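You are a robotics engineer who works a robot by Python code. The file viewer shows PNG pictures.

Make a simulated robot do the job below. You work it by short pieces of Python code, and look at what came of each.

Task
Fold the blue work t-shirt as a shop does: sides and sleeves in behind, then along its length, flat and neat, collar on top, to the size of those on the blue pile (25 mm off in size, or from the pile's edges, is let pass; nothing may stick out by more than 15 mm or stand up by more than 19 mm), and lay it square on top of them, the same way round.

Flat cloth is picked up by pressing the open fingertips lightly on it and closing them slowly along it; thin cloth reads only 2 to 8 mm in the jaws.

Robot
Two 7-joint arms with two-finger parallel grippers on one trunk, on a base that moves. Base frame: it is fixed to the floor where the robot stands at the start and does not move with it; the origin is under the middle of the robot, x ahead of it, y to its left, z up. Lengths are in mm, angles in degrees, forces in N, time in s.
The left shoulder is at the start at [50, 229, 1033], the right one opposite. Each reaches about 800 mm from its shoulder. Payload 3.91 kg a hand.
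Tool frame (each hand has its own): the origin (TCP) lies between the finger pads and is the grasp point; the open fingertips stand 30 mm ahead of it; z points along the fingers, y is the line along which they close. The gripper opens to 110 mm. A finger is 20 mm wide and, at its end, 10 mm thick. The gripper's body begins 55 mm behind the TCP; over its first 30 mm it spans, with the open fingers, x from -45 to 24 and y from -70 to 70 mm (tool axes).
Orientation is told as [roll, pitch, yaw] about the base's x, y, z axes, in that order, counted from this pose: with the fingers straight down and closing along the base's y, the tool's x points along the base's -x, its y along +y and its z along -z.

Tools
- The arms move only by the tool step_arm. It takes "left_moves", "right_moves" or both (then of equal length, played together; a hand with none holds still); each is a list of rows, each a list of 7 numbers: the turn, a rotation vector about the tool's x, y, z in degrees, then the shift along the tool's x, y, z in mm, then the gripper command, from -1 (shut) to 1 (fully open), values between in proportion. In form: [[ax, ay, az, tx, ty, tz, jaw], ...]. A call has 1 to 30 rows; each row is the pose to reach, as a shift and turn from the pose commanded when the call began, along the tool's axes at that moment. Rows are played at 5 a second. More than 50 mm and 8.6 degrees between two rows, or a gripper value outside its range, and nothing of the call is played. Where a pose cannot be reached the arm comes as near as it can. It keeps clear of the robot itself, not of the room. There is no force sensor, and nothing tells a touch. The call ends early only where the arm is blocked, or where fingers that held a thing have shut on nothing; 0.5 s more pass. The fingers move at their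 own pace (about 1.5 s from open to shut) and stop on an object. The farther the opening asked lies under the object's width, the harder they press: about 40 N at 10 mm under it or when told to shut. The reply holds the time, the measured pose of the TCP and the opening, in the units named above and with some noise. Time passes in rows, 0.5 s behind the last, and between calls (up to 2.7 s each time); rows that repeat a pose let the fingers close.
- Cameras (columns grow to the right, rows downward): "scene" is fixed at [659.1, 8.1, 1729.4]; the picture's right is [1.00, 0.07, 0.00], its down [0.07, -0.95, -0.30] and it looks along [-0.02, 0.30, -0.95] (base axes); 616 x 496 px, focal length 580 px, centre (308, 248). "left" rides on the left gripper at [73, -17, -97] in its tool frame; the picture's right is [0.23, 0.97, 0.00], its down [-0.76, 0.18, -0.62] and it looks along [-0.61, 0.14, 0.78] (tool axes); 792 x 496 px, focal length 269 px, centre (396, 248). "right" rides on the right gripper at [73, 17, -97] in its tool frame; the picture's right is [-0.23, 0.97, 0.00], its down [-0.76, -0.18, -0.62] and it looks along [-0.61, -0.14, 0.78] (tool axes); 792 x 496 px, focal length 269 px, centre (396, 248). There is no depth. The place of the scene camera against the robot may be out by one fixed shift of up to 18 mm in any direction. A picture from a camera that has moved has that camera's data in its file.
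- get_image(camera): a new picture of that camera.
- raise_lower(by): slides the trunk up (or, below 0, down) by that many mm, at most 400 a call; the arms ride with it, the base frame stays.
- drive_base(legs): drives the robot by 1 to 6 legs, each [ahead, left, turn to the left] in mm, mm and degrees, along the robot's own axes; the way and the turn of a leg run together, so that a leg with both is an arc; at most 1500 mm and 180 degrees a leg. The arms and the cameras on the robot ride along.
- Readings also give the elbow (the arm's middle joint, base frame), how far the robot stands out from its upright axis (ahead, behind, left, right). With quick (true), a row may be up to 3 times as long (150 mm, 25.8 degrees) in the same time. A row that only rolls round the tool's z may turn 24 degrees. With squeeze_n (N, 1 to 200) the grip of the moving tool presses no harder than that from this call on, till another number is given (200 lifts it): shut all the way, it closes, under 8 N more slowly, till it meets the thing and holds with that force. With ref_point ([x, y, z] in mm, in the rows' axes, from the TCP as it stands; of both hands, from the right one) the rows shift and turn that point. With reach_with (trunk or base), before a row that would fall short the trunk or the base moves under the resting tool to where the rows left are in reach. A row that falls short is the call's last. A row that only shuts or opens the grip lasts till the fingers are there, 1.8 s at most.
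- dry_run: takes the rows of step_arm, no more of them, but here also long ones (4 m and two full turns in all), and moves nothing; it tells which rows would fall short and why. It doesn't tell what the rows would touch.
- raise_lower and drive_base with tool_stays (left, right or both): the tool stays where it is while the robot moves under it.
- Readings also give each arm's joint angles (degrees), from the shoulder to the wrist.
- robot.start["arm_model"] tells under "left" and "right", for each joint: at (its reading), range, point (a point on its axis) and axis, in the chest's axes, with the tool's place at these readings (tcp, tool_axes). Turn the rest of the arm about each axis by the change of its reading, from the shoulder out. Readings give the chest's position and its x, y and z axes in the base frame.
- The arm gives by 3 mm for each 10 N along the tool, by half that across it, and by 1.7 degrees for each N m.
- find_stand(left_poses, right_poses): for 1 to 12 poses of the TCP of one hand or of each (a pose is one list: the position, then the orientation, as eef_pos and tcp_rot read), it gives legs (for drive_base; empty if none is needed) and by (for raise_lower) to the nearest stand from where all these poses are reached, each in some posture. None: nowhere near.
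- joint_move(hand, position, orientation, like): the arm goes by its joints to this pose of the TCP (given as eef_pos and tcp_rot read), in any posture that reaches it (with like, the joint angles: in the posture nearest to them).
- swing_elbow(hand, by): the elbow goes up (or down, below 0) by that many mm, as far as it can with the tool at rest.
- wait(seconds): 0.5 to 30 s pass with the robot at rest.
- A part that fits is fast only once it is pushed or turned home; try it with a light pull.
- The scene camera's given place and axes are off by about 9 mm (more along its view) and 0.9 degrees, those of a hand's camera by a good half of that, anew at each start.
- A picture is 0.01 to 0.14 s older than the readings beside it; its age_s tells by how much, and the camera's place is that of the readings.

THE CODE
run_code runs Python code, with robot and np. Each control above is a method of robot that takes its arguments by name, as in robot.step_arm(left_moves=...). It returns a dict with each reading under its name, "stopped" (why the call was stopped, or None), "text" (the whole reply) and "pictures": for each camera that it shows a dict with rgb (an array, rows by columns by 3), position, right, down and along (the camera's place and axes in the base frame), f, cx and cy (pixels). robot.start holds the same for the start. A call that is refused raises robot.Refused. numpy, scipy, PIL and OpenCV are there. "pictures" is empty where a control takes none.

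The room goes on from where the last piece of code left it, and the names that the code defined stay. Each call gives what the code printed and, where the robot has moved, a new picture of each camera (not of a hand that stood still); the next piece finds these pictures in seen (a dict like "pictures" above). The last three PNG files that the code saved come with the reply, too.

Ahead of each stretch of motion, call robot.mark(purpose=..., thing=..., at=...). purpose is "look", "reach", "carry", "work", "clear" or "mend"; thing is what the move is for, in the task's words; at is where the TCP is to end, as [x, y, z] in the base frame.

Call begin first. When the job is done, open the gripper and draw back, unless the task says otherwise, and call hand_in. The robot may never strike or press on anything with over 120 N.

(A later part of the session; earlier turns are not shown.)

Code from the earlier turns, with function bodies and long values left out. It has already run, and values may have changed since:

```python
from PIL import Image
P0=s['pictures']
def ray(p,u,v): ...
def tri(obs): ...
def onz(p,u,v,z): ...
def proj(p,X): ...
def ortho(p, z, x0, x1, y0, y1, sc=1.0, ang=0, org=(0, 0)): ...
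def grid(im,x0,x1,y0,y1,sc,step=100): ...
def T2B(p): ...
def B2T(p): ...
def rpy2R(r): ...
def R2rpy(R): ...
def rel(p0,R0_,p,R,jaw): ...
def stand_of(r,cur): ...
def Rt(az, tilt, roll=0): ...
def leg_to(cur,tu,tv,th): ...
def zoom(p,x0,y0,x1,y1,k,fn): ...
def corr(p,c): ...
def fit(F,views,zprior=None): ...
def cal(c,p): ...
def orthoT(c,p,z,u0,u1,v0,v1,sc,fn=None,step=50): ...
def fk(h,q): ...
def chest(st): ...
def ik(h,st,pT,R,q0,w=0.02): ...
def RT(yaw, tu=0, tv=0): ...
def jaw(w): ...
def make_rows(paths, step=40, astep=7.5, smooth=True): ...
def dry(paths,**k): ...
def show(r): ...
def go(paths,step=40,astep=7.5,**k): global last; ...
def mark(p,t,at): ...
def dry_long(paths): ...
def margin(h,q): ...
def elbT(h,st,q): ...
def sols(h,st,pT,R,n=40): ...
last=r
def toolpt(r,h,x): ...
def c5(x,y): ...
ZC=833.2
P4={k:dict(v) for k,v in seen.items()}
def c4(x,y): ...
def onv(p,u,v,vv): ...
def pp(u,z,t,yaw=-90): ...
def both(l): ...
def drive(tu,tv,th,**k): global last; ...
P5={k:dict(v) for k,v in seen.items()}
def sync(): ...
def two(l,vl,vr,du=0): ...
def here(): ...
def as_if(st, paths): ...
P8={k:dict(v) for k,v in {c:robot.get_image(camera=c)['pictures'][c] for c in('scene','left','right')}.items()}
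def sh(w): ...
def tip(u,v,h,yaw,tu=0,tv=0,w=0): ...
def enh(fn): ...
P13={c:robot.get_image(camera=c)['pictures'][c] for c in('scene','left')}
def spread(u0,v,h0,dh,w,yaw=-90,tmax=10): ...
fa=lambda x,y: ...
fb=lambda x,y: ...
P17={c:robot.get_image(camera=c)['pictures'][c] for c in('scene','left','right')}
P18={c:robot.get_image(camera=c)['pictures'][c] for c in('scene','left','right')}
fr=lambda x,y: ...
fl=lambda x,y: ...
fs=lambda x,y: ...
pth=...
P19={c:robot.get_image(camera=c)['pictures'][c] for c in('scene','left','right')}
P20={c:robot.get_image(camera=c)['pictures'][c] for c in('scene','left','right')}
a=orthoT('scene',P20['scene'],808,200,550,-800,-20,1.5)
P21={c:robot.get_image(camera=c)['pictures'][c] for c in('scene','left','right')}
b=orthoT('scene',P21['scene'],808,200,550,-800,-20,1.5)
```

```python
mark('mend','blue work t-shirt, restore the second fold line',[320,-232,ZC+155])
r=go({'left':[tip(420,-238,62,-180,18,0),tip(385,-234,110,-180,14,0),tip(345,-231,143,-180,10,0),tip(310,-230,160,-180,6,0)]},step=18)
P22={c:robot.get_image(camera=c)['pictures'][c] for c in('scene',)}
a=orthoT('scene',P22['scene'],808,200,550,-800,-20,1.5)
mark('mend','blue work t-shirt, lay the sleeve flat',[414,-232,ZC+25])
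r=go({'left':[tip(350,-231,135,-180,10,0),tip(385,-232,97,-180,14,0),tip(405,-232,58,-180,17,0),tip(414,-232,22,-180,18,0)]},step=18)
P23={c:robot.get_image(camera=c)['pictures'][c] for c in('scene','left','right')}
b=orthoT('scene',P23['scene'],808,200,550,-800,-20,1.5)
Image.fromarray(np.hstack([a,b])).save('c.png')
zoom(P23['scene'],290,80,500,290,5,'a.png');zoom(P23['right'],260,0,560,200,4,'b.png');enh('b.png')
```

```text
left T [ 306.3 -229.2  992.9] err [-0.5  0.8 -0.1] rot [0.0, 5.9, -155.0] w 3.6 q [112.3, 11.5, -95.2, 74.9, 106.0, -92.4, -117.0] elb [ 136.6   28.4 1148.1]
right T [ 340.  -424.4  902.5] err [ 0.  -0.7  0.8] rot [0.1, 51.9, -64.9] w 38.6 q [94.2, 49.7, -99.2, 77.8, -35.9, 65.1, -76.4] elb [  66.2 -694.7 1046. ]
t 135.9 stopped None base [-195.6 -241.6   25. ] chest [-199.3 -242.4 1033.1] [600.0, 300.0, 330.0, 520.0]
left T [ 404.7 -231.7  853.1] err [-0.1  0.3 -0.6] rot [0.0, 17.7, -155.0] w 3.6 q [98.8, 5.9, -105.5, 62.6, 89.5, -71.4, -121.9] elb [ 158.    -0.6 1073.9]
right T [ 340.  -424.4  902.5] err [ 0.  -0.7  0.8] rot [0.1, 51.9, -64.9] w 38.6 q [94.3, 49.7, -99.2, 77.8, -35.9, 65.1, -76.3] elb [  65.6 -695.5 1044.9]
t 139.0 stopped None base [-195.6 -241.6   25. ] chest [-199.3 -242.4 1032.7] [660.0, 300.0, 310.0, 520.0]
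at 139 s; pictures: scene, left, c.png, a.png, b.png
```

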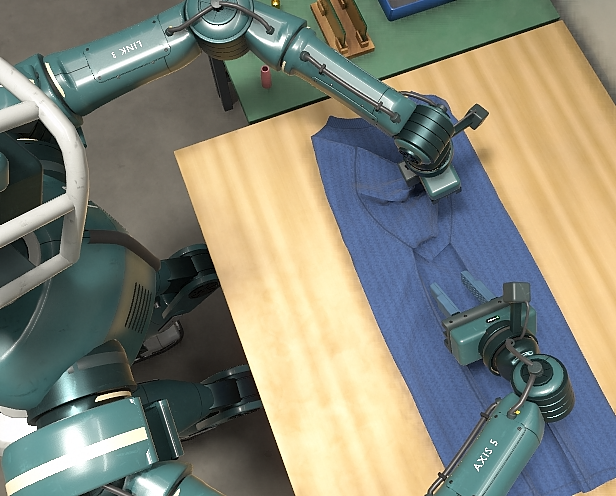

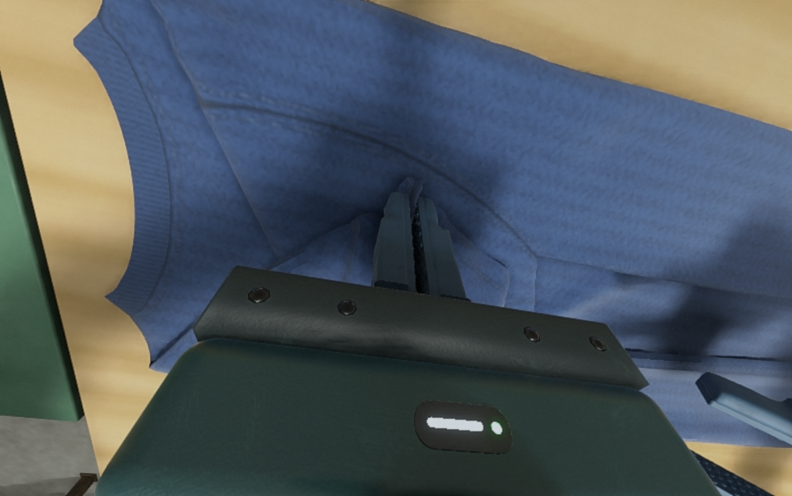

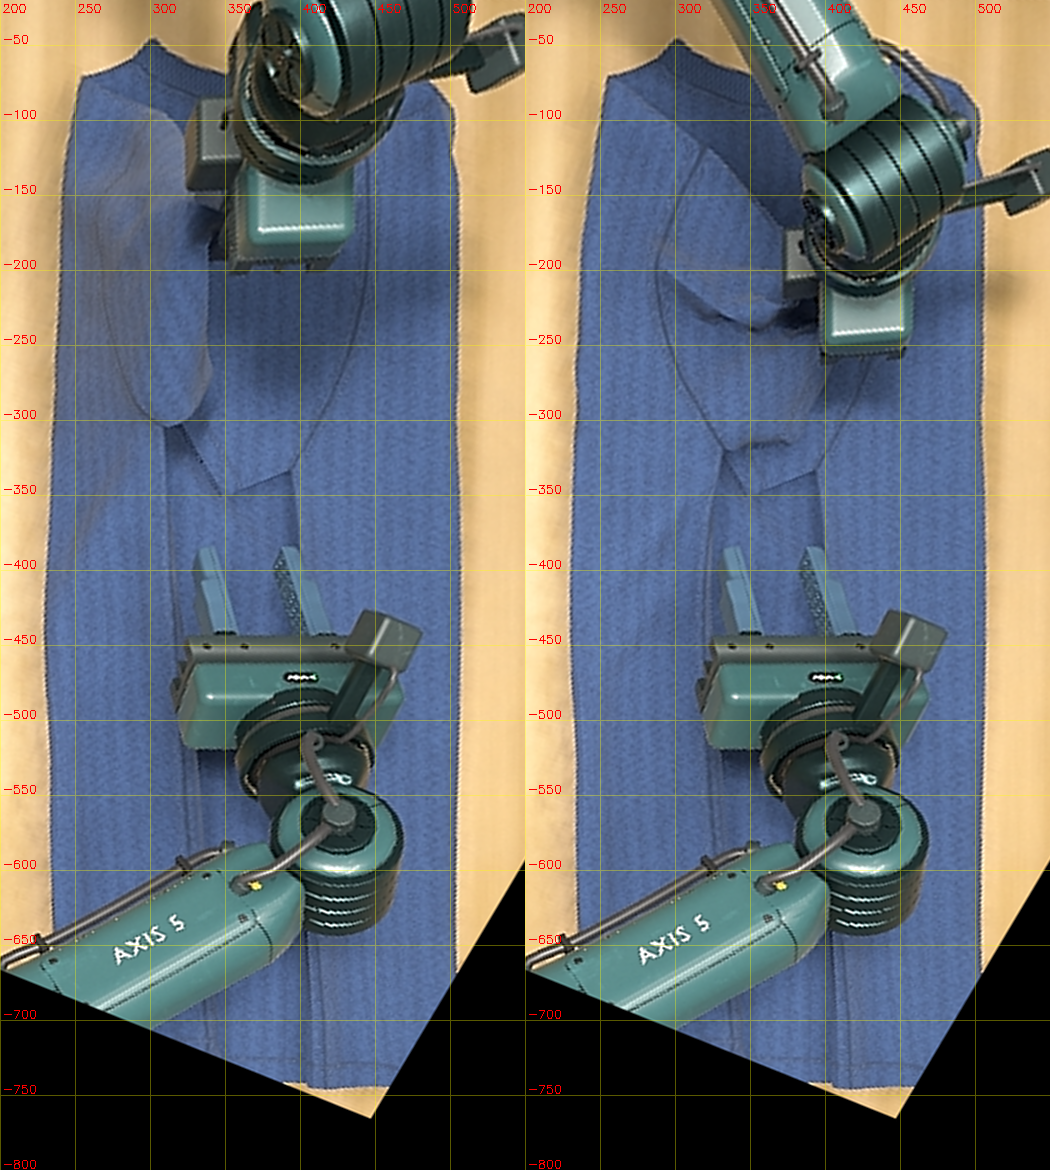

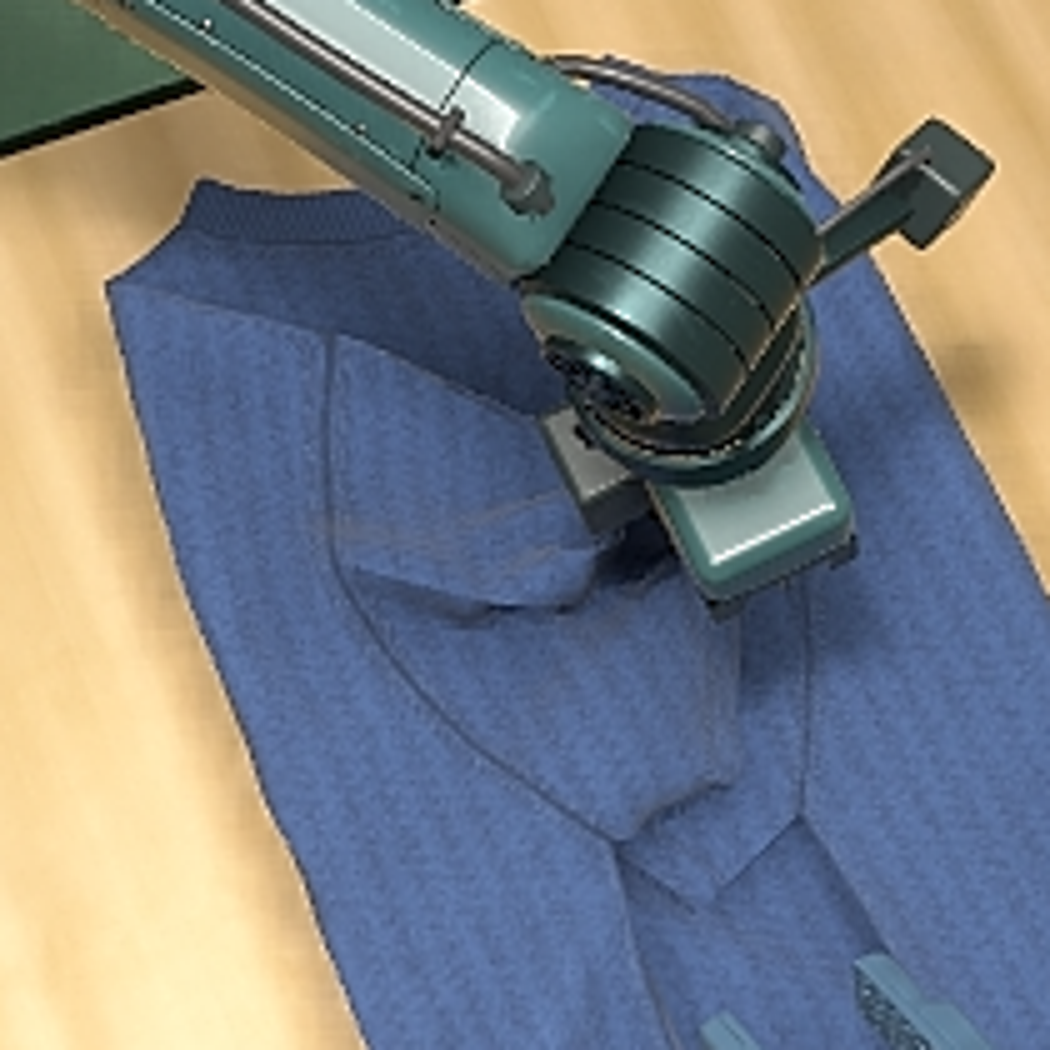

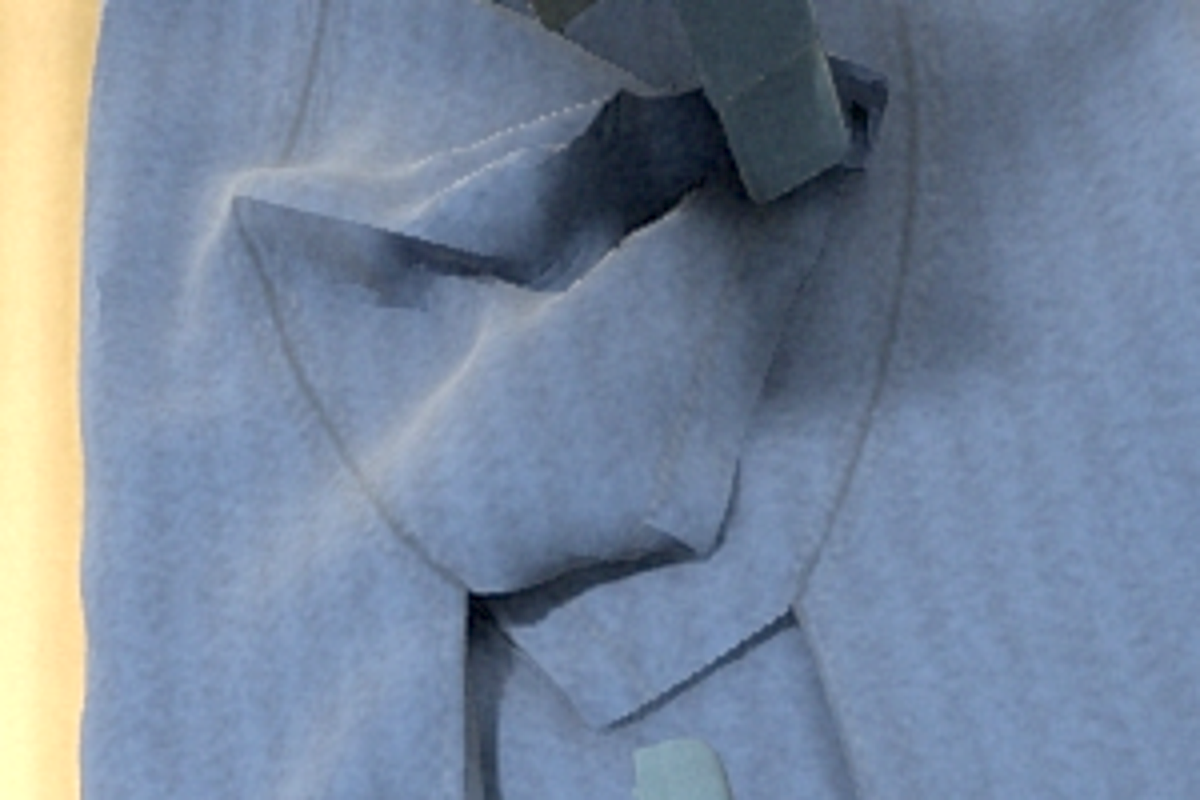

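```python
mark('mend','blue work t-shirt, spread the sleeve flat',[424,-219,ZC+7])
r=go({'left':[tip(414,-216,22,-180,17,0),tip(423,-218,12,-180,16,0),tip(424,-219,7,-180,15,0)]+[tip(424+w*0.03,-219,6.8,-180,15,0,w=w) for w in (16,28,40,52,64,76)]+[tip(427,-219,30,-180,16,0,w=80),tip(435,-200,85,-180,20,0,w=70)]},step=[9,9,9]+[9]*6+[12,25])
P24={c:robot.get_image(camera=c)['pictures'][c] for c in('scene','left','right')}
orthoT('scene',P24['scene'],808,200,550,-800,-20,1.5,'c.png')
zoom(P24['scene'],290,80,500,290,5,'a.png');zoom(P24['right'],260,0,560,200,4,'b.png');enh('b.png')
```

```text
left T [ 424.6 -199.2  916.2] err [-0.1  0.8 -0.2] rot [-0.1, 19.7, -155.2] w 69.6 q [103.8, 9.3, -102.9, 60.9, 91.6, -75.1, -128.1] elb [ 152.1   17.8 1101.9]
right T [ 340.  -424.4  902.4] err [ 0.  -0.7  0.7] rot [0.1, 51.9, -65.0] w 38.6 q [94.3, 49.7, -99.2, 77.8, -35.9, 65.1, -76.4] elb [  65.7 -695.6 1046.1]
t 144.0 stopped None base [-195.6 -241.6   25. ] chest [-199.2 -242.3 1032.9] [680.0, 300.0, 330.0, 520.0]
at 144 s; pictures: scene, left, c.png, a.png, b.png
```

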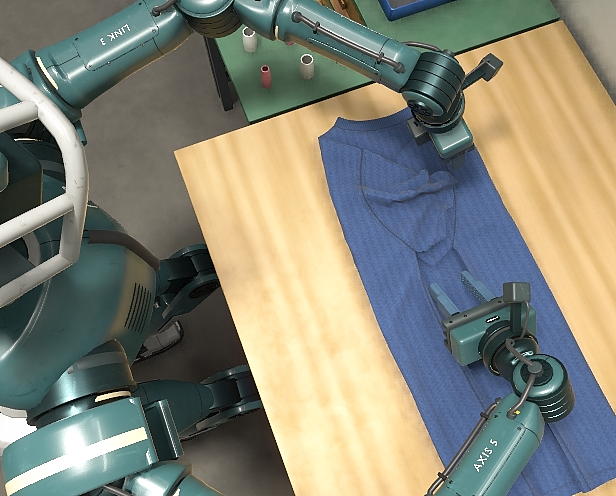

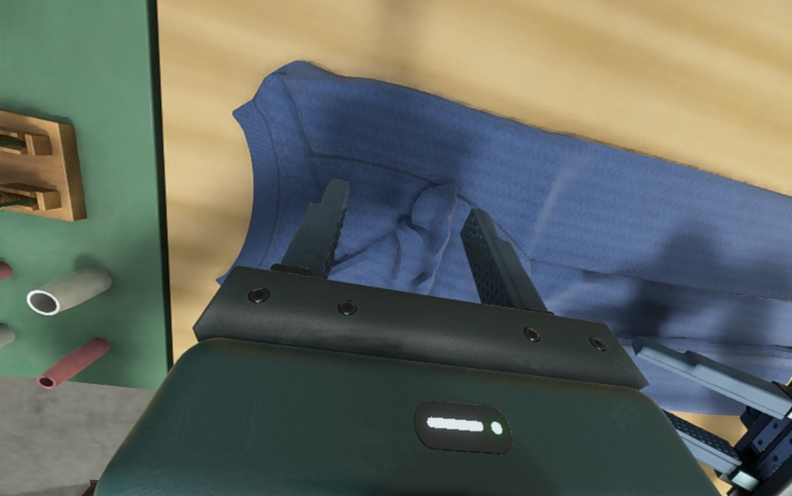

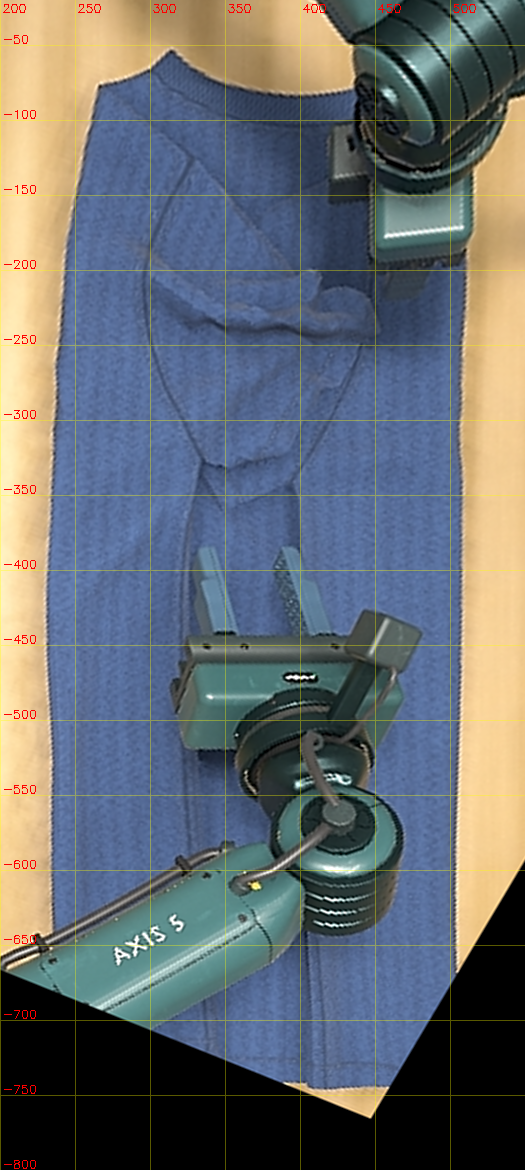

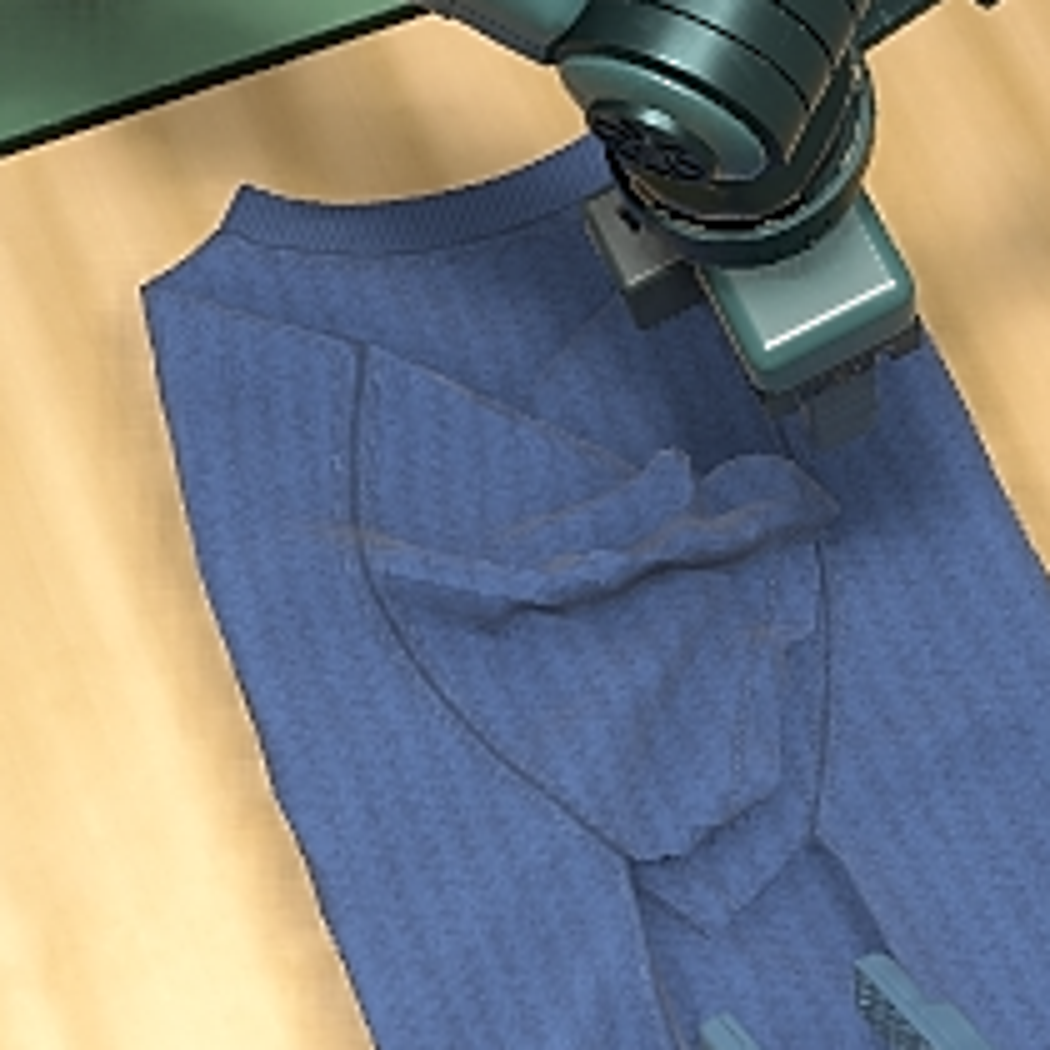

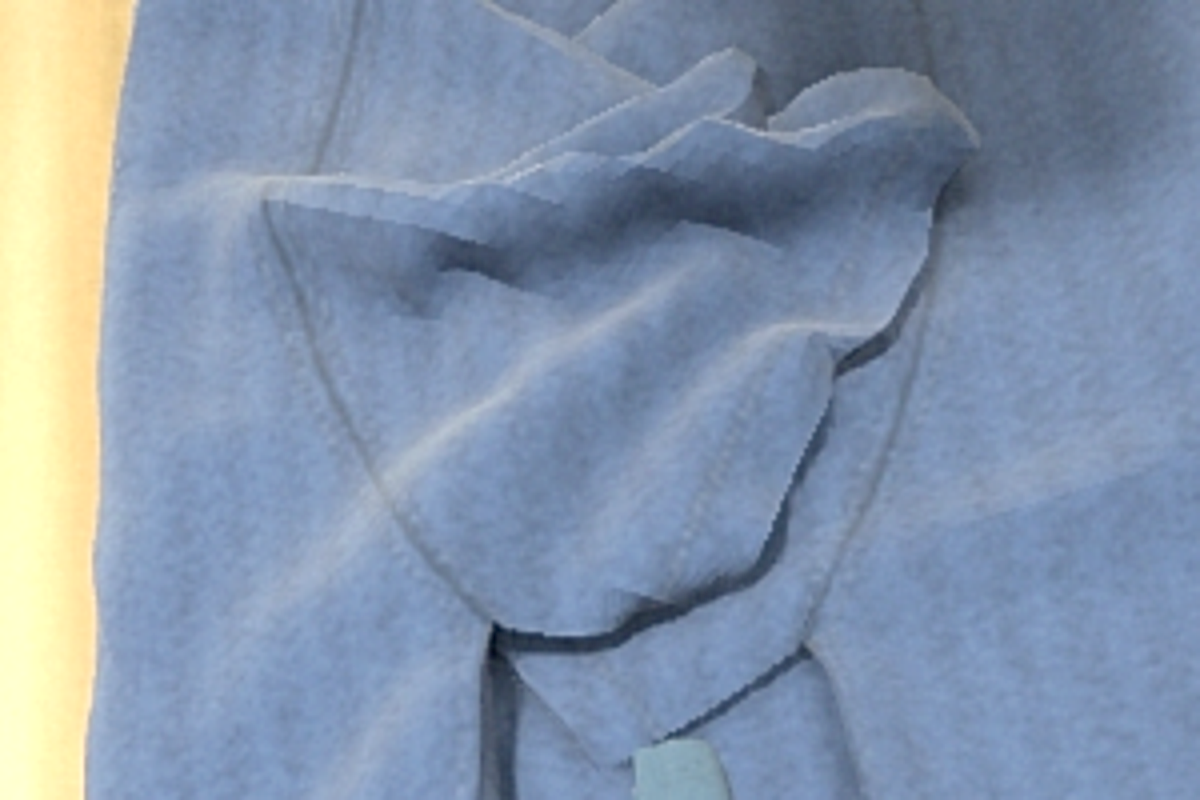

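```python
Rc=cal('right',P24['right']);Lc=cal('left',P24['left']);Sc=cal('scene',P24['scene'])
zoom(P24['left'],300,140,540,300,6,'a.png');enh('a.png')
fr=lambda x,y:(260+x/4,y/4);fs=lambda x,y:(290+x/5,80+y/5)
for n,a,b in(('bulge',(735,48),(672,450)),('tip',(980,142),(838,512)),('curl',(880,68),(755,455)),('ridge1',(715,120),(690,517)),('ridge2',(570,153),(585,552)),('root',(262,190),(360,545)),('armpit',(495,625),(625,857)),('armpit1',(805,647),(815,835)),('rim',(832,350),(785,635)),('seamX',(652,87),(635,472))):
    x,e=tri([(Rc,*fr(*a)),(Sc,*fs(*b))]);print(n,B2T(x),e)
a=orthoT('scene',P24['scene'],818,240,530,-370,-40,3,step=25);b=orthoT('left',P24['left'],818,240,530,-370,-40,3,step=25)
Image.fromarray(np.hstack([a,b])).save('b.png');enh('b.png')
```

```text
bulge [ 402.1 -209.3  831.3] [0.6, 0.6]
tip [ 443.9 -249.1  829.3] [0.4, 0.4]
curl [ 430.2 -219.   825.2] [1.4, 1.4]
ridge1 [ 393.8 -235.9  839.2] [0.0, 0.0]
ridge2 [ 361.3 -232.1  836.3] [3.4, 3.4]
root [ 293.1 -201.1  827. ] [0.4, 0.4]
armpit [ 330.9 -328.5  824.8] [1.8, 1.8]
armpit1 [ 390.9 -344.7  820. ] [0.2, 0.2]
rim [ 410.3 -279.9  821. ] [1.1, 1.1]
seamX [ 385.1 -213.   832.4] [1.2, 1.2]
at 144 s; pictures: a.png, b.png
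```

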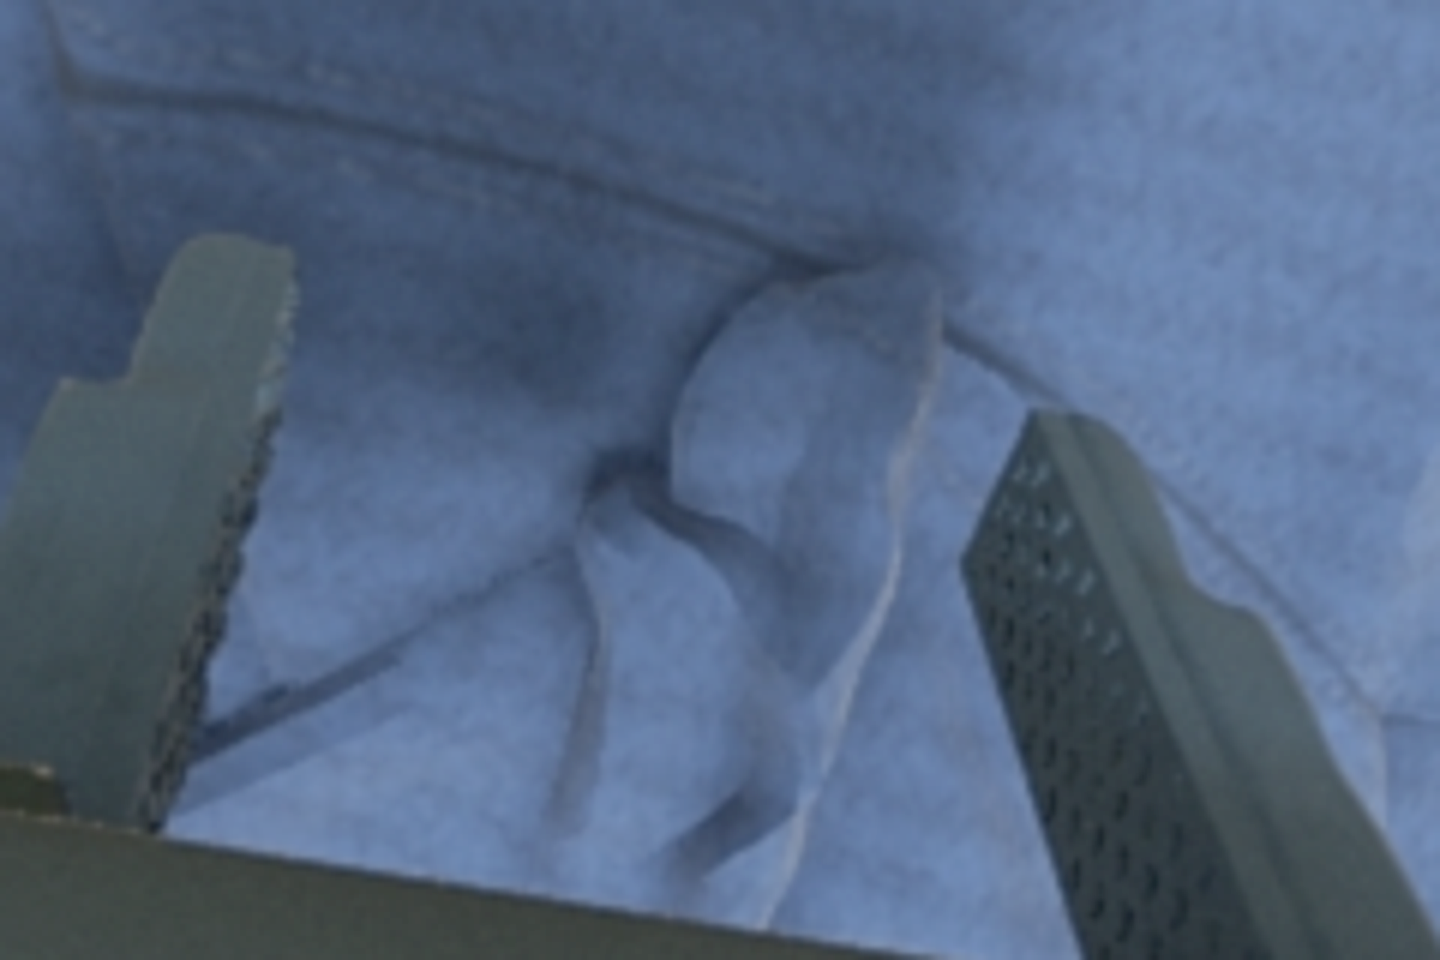

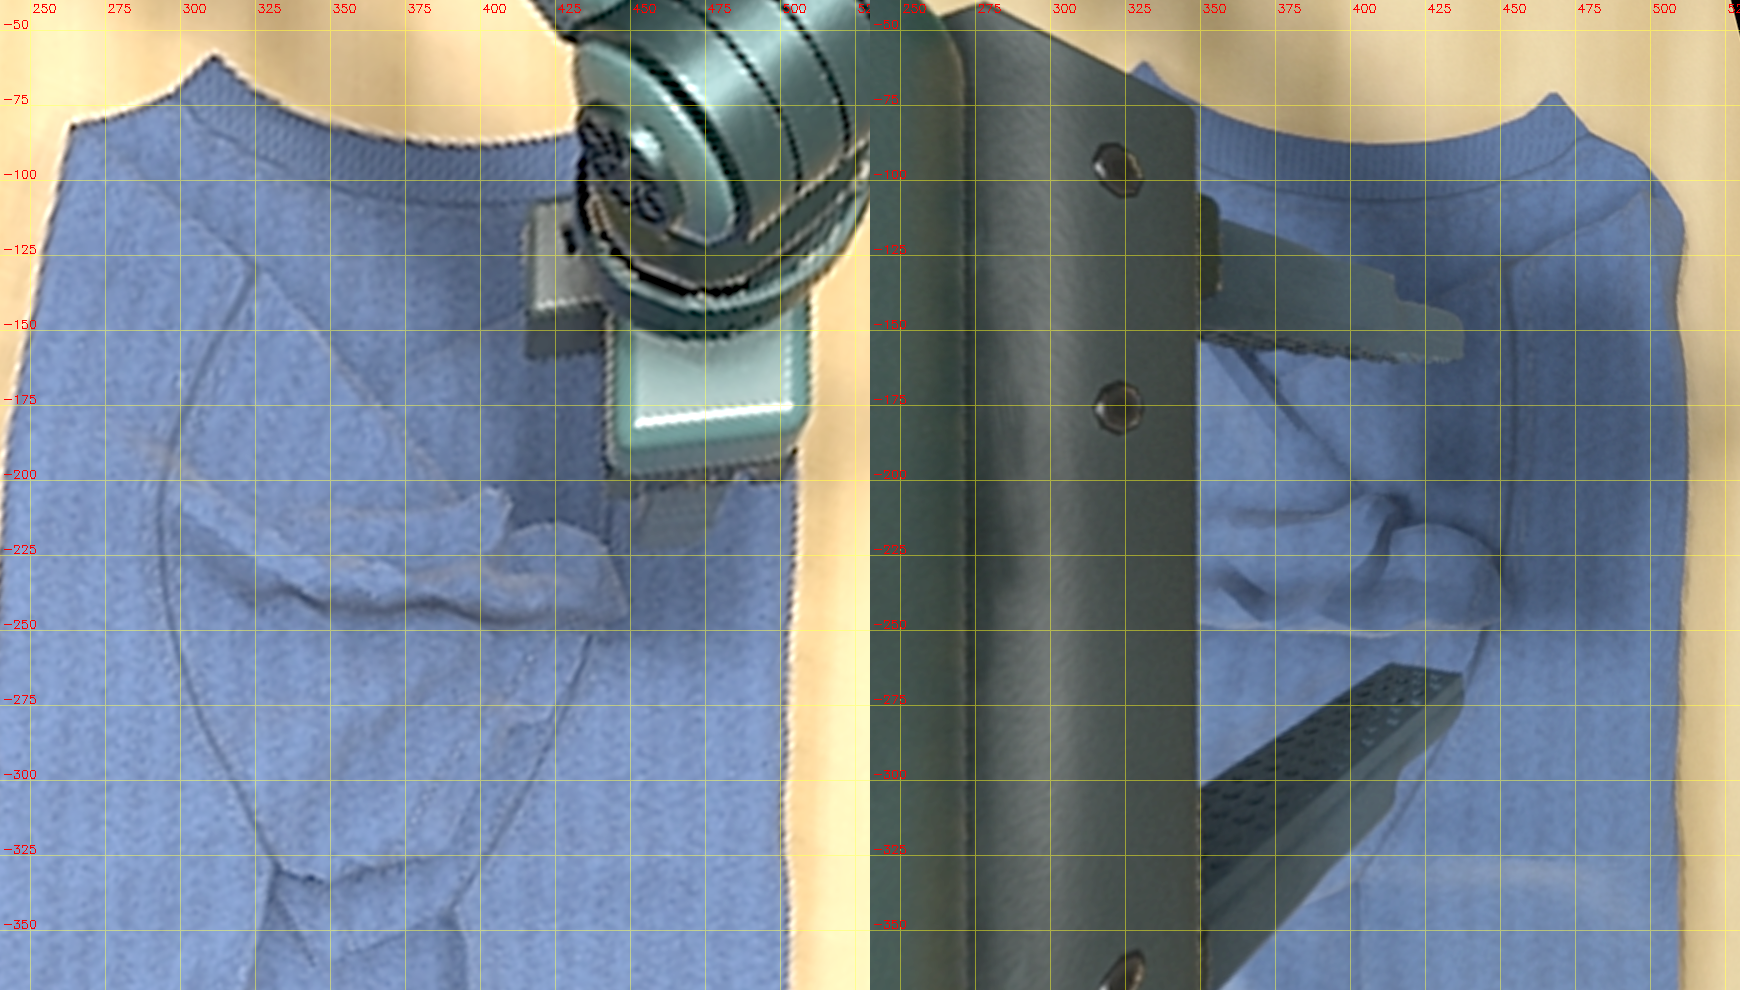

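```python
def spv(u,v0,h0,dh,w,tu=0):
    t=np.degrees(np.arcsin(dh/(w+10)))
    return tip(u,v0+w/2+10,h0+(w/2+10)*np.sin(np.radians(t)),-180,tu,t,w=w)
mark('mend','blue work t-shirt, smooth the ridge out of the sleeve',[373,-215,ZC+4])
r=go({'left':[spv(373,-274,45,1,52),spv(373,-274,14,1,52),spv(373,-274,2.5,1,52)]},step=[25,14,6])
r=go({'left':[spv(373-(w-52)*0.04,-274,2.5,1,w) for w in (59,66,73,80,87,94,101,108)]})
P25={c:robot.get_image(camera=c)['pictures'][c] for c in('scene','left','right')}
zoom(P25['left'],240,100,580,320,4,'a.png');enh('a.png')
```

```text
left T [ 373.  -237.6  839.1] err [0.  0.9 2.8] rot [-0.8, 0.0, -154.9] w 51.6 q [95.1, 0.5, -102.2, 50.0, 101.2, -84.6, -131.6] elb [ 159.8  -30.  1055.8]
right T [ 339.7 -424.3  902.8] err [-0.3 -0.7  1.1] rot [0.2, 51.9, -64.9] w 38.6 q [94.3, 49.7, -99.2, 77.8, -35.9, 65.1, -76.4] elb [  66.  -694.7 1046. ]
t 146.1 stopped None base [-195.6 -241.6   25. ] chest [-199.7 -242.3 1032.9] [670.0, 300.0, 300.0, 520.0]
left T [ 370.2 -211.2  838.2] err [-0.6 -1.   2. ] rot [0.1, 0.2, -154.8] w 105.6 q [95.3, 6.6, -101.6, 56.9, 100.4, -83.5, -130.5] elb [ 160.7    2.7 1057. ]
right T [ 339.8 -424.5  902.8] err [-0.2 -0.8  1.1] rot [0.2, 51.9, -64.9] w 38.6 q [94.3, 49.7, -99.2, 77.8, -35.9, 65.1, -76.3] elb [  65.7 -695.4 1045.9]
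t 148.2 stopped None base [-195.6 -241.6   25. ] chest [-199.6 -242.5 1032.8] [670.0, 300.0, 310.0, 520.0]
at 148 s; pictures: scene, left, a.png
```

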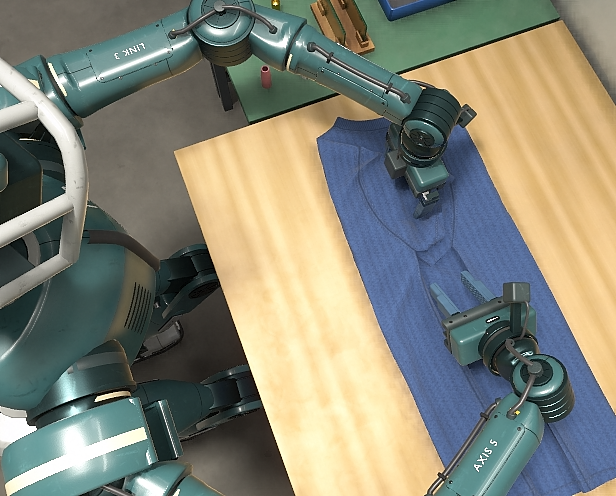

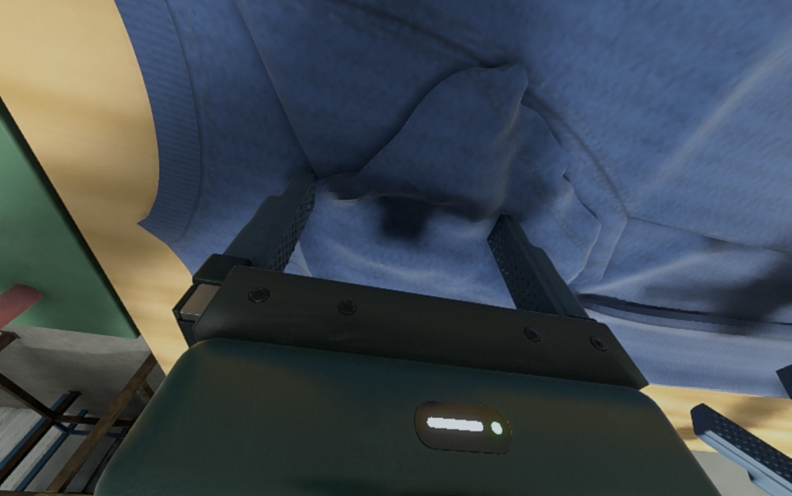

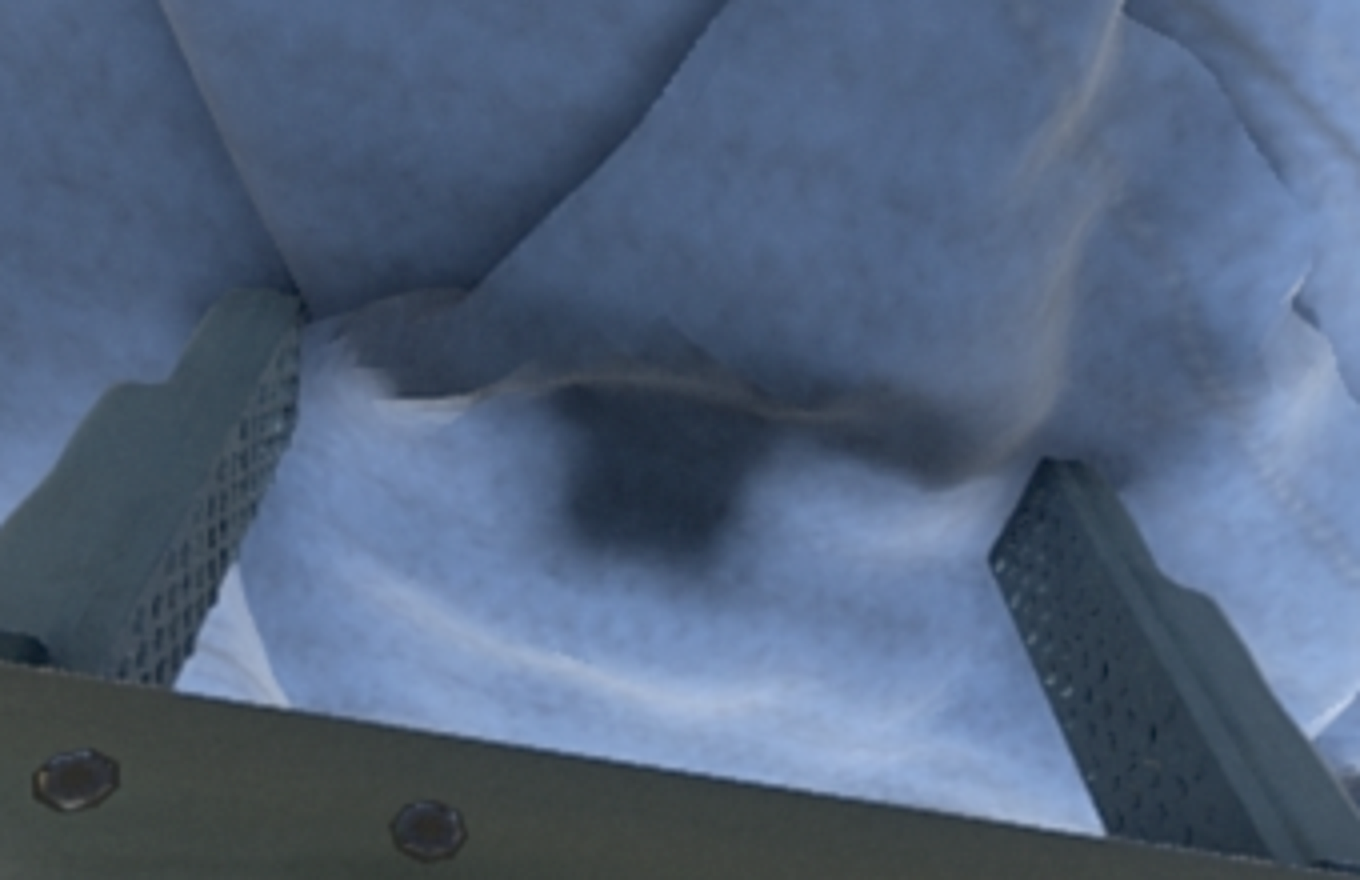

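```python
mark('clear','blue work t-shirt',[380,-260,ZC+130])
r=go({'left':[tip(371,-210,35,-180,3,0,w=108),tip(395,-235,130,-180,22,0,w=60)]},step=[15,30])
P26={c:robot.get_image(camera=c)['pictures'][c] for c in('scene','left','right')}
zoom(P26['right'],260,0,560,200,4,'b.png');enh('b.png')
im=np.hstack([P17['right']['rgb'][100:420,0:170],P18['right']['rgb'][100:420,0:170],P19['right']['rgb'][100:420,0:170]])
Image.fromarray(im).resize((im.shape[1]*3,im.shape[0]*3),Image.BICUBIC).save('c.png');enh('c.png')
orthoT('scene',P26['scene'],808,200,550,-800,-20,1.5,'a.png')
```

```text
left T [ 384.  -234.7  960.8] err [ 0.2  0.3 -0.2] rot [-0.1, 21.7, -155.0] w 59.6 q [109.8, 8.5, -101.6, 69.7, 92.3, -78.3, -118.8] elb [ 143.6   13.  1135. ]
right T [ 340.1 -424.3  902.4] err [ 0.1 -0.7  0.7] rot [0.1, 51.9, -65.0] w 38.6 q [94.2, 49.7, -99.2, 77.8, -35.9, 65.1, -76.4] elb [  66.  -694.6 1046.1]
t 150.1 stopped None base [-195.6 -241.6   25. ] chest [-199.  -242.3 1033.6] [640.0, 300.0, 320.0, 520.0]
at 150 s; pictures: scene, left, b.png, c.png, a.png
```

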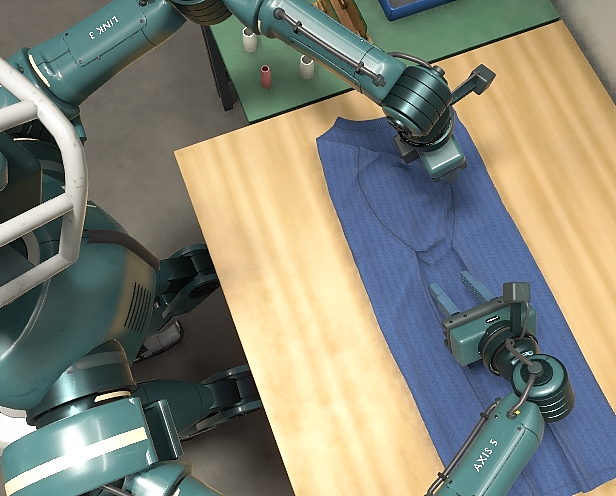

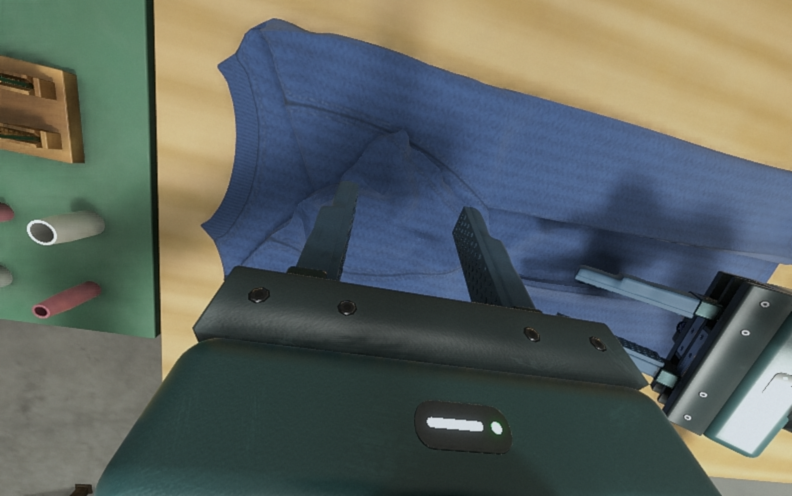

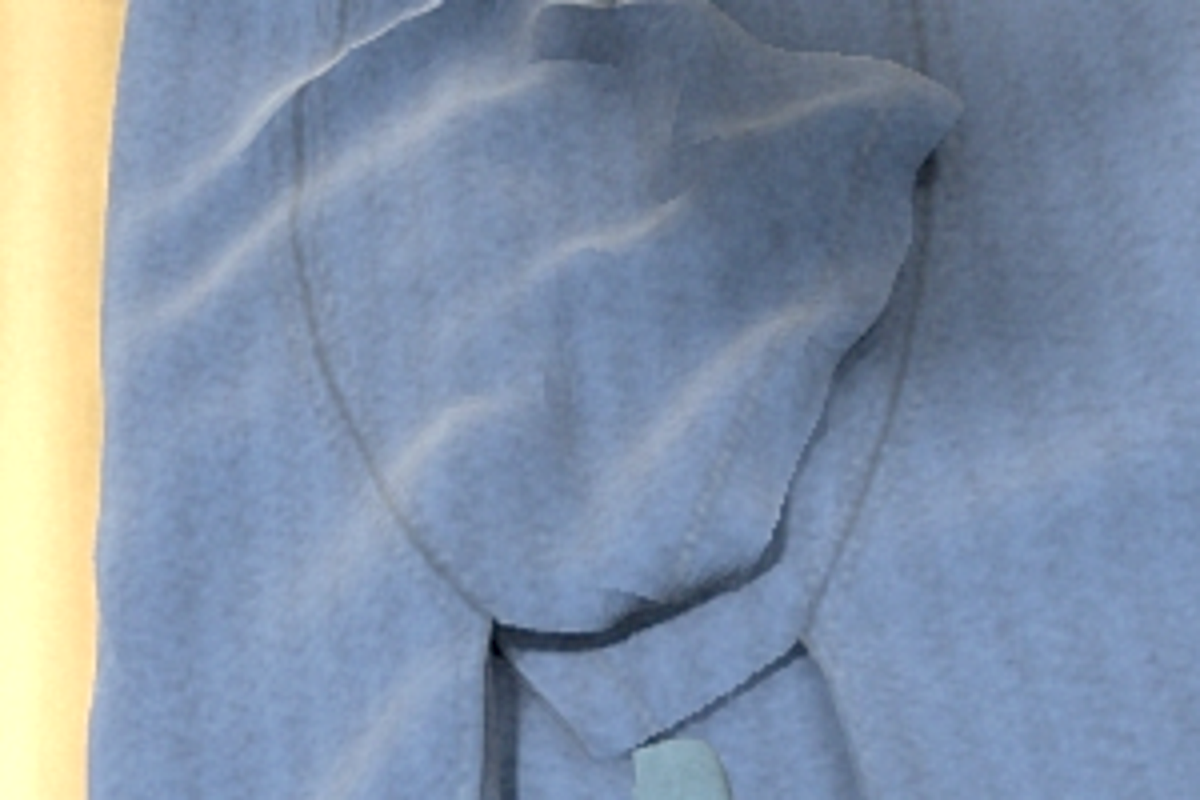

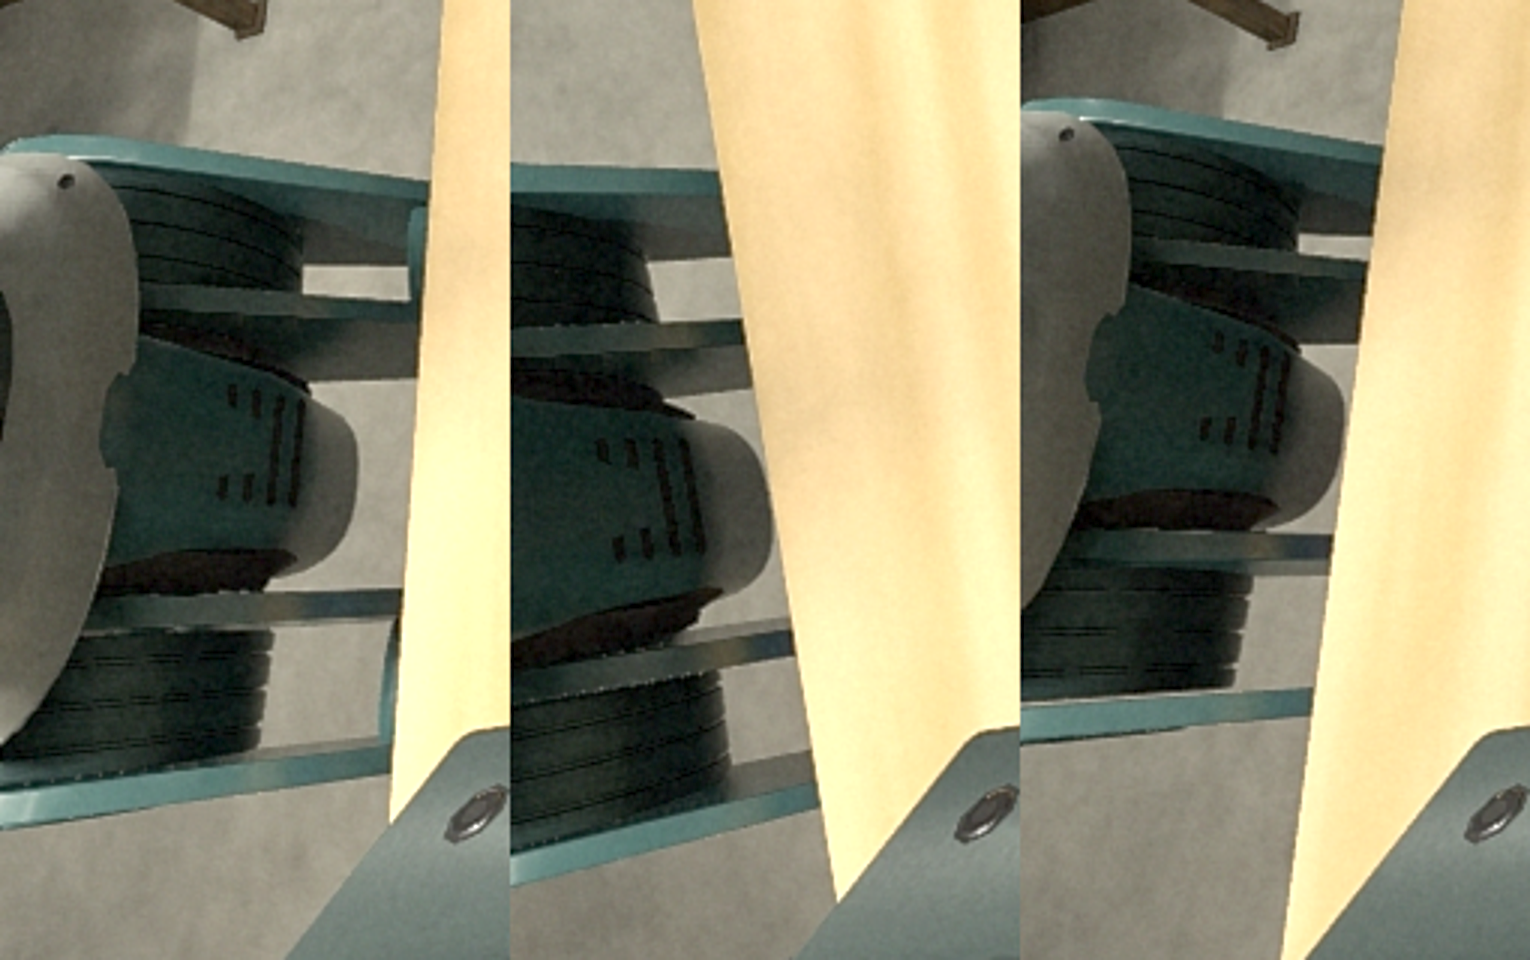

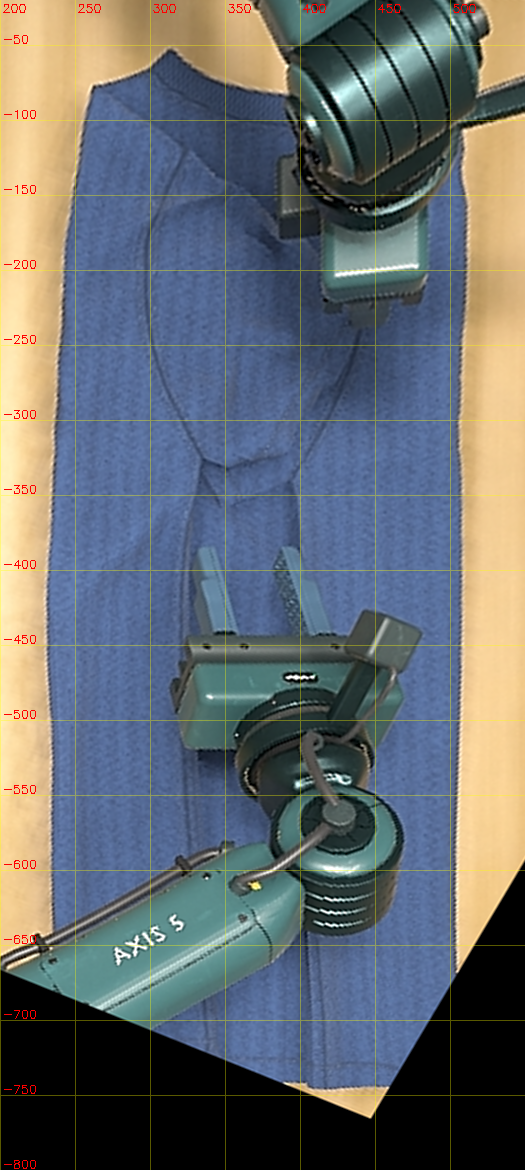

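```python
A17=cal('right',P17['right']);A18=cal('right',P18['right']);A19=cal('right',P19['right'])
f=lambda i,x,y:((x-510*i)/3,100+y/3)
c0=B2T(last['chest position'])
for n,o in dict(vent=[(A17,*f(0,303,402)),(A18,*f(1,685,442)),(A19,*f(2,1283,352))],vent2=[(A17,*f(0,222,490)),(A18,*f(1,619,549)),(A19,*f(2,1206,430))],bolt=[(A17,*f(0,67,181)),(A19,*f(2,1066,134))],cylR=[(A17,*f(0,272,632)),(A18,*f(1,720,675)),(A19,*f(2,1250,575))],cylL=[(A17,*f(0,302,292)),(A18,*f(1,657,322)),(A19,*f(2,1298,250))]).items():
    x,e=tri(o);print(n,B2T(x)-[c0[0],c0[1],0],e)
def onu(p,u,v,uu):
    o,d=ray(p,u,v);a=B2T(o);b=B2T(o+d)-a;return a+b*(uu-a[0])/b[0]
for n,(x,y) in dict(Rthigh=(0,828),Rthigh2=(380,775),Lthigh=(50,137),Lthigh2=(425,182),waistR=(0,750),waistfront=(138,300)).items():
    print(n,[ (onu(A17,*f(0,x,y),c0[0]+k)-[c0[0],c0[1],0]).round() for k in (0,60,120)])
# cabinet
for nm,P,uv in(('P5',P5['right'],(135,160)),('P4',P4['right'],(127,173)),('P8',P8['right'],(217,141))): print(nm,B2T(onz(cal('right',P),*uv,100)))
x,e=tri([(cal('right',P5['right']),135,160),(cal('right',P4['right']),127,173),(cal('right',P0['right']),295,65),(cal('left',P0['left']),194,20.5)]);print('cab low corner',B2T(x),e)
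zoom(P13['left'],0,140,260,496,4,'a.png');zoom(P18['left'],0,100,260,460,4,'b.png');zoom(P0['right'],0,0,320,300,4,'c.png')
```

```text
vent [-32.8  34.8 671.6] [0.8, 2.0, 1.9]
vent2 [-39.9 -18.2 696.5] [1.3, 0.9, 0.8]
bolt [-36.  121.9 766.7] [0.0, 0.0]
cylR [-59.9 -91.5 657.4] [1.7, 2.1, 0.5]
cylL [-30.   99.4 676. ] [2.3, 1.7, 1.0]
Rthigh [array([   0., -170.,  773.]), array([  60., -169.,  801.]), array([ 120., -168.,  829.])]
Rthigh2 [array([   0., -176.,  645.]), array([  60., -174.,  688.]), array([ 120., -173.,  731.])]
Lthigh [array([  0., 122., 790.]), array([ 60.,  89., 816.]), array([120.,  56., 842.])]
Lthigh2 [array([  0., 182., 641.]), array([ 60., 143., 684.]), array([120., 103., 728.])]
waistR [array([   0., -141.,  776.]), array([  60., -143.,  804.]), array([ 120., -145.,  832.])]
waistfront [array([  0.,  56., 757.]), array([ 60.,  31., 787.]), array([120.,   6., 817.])]
P5 [-378.5 -759.8  100. ]
P4 [-379.6 -760.2  100. ]
P8 [-403.1 -766.3  100. ]
cab low corner [-375.1 -760.2  110.7] [1.9, 1.5, 1.8, 1.8]
at 150 s; pictures: a.png, b.png, c.png
```

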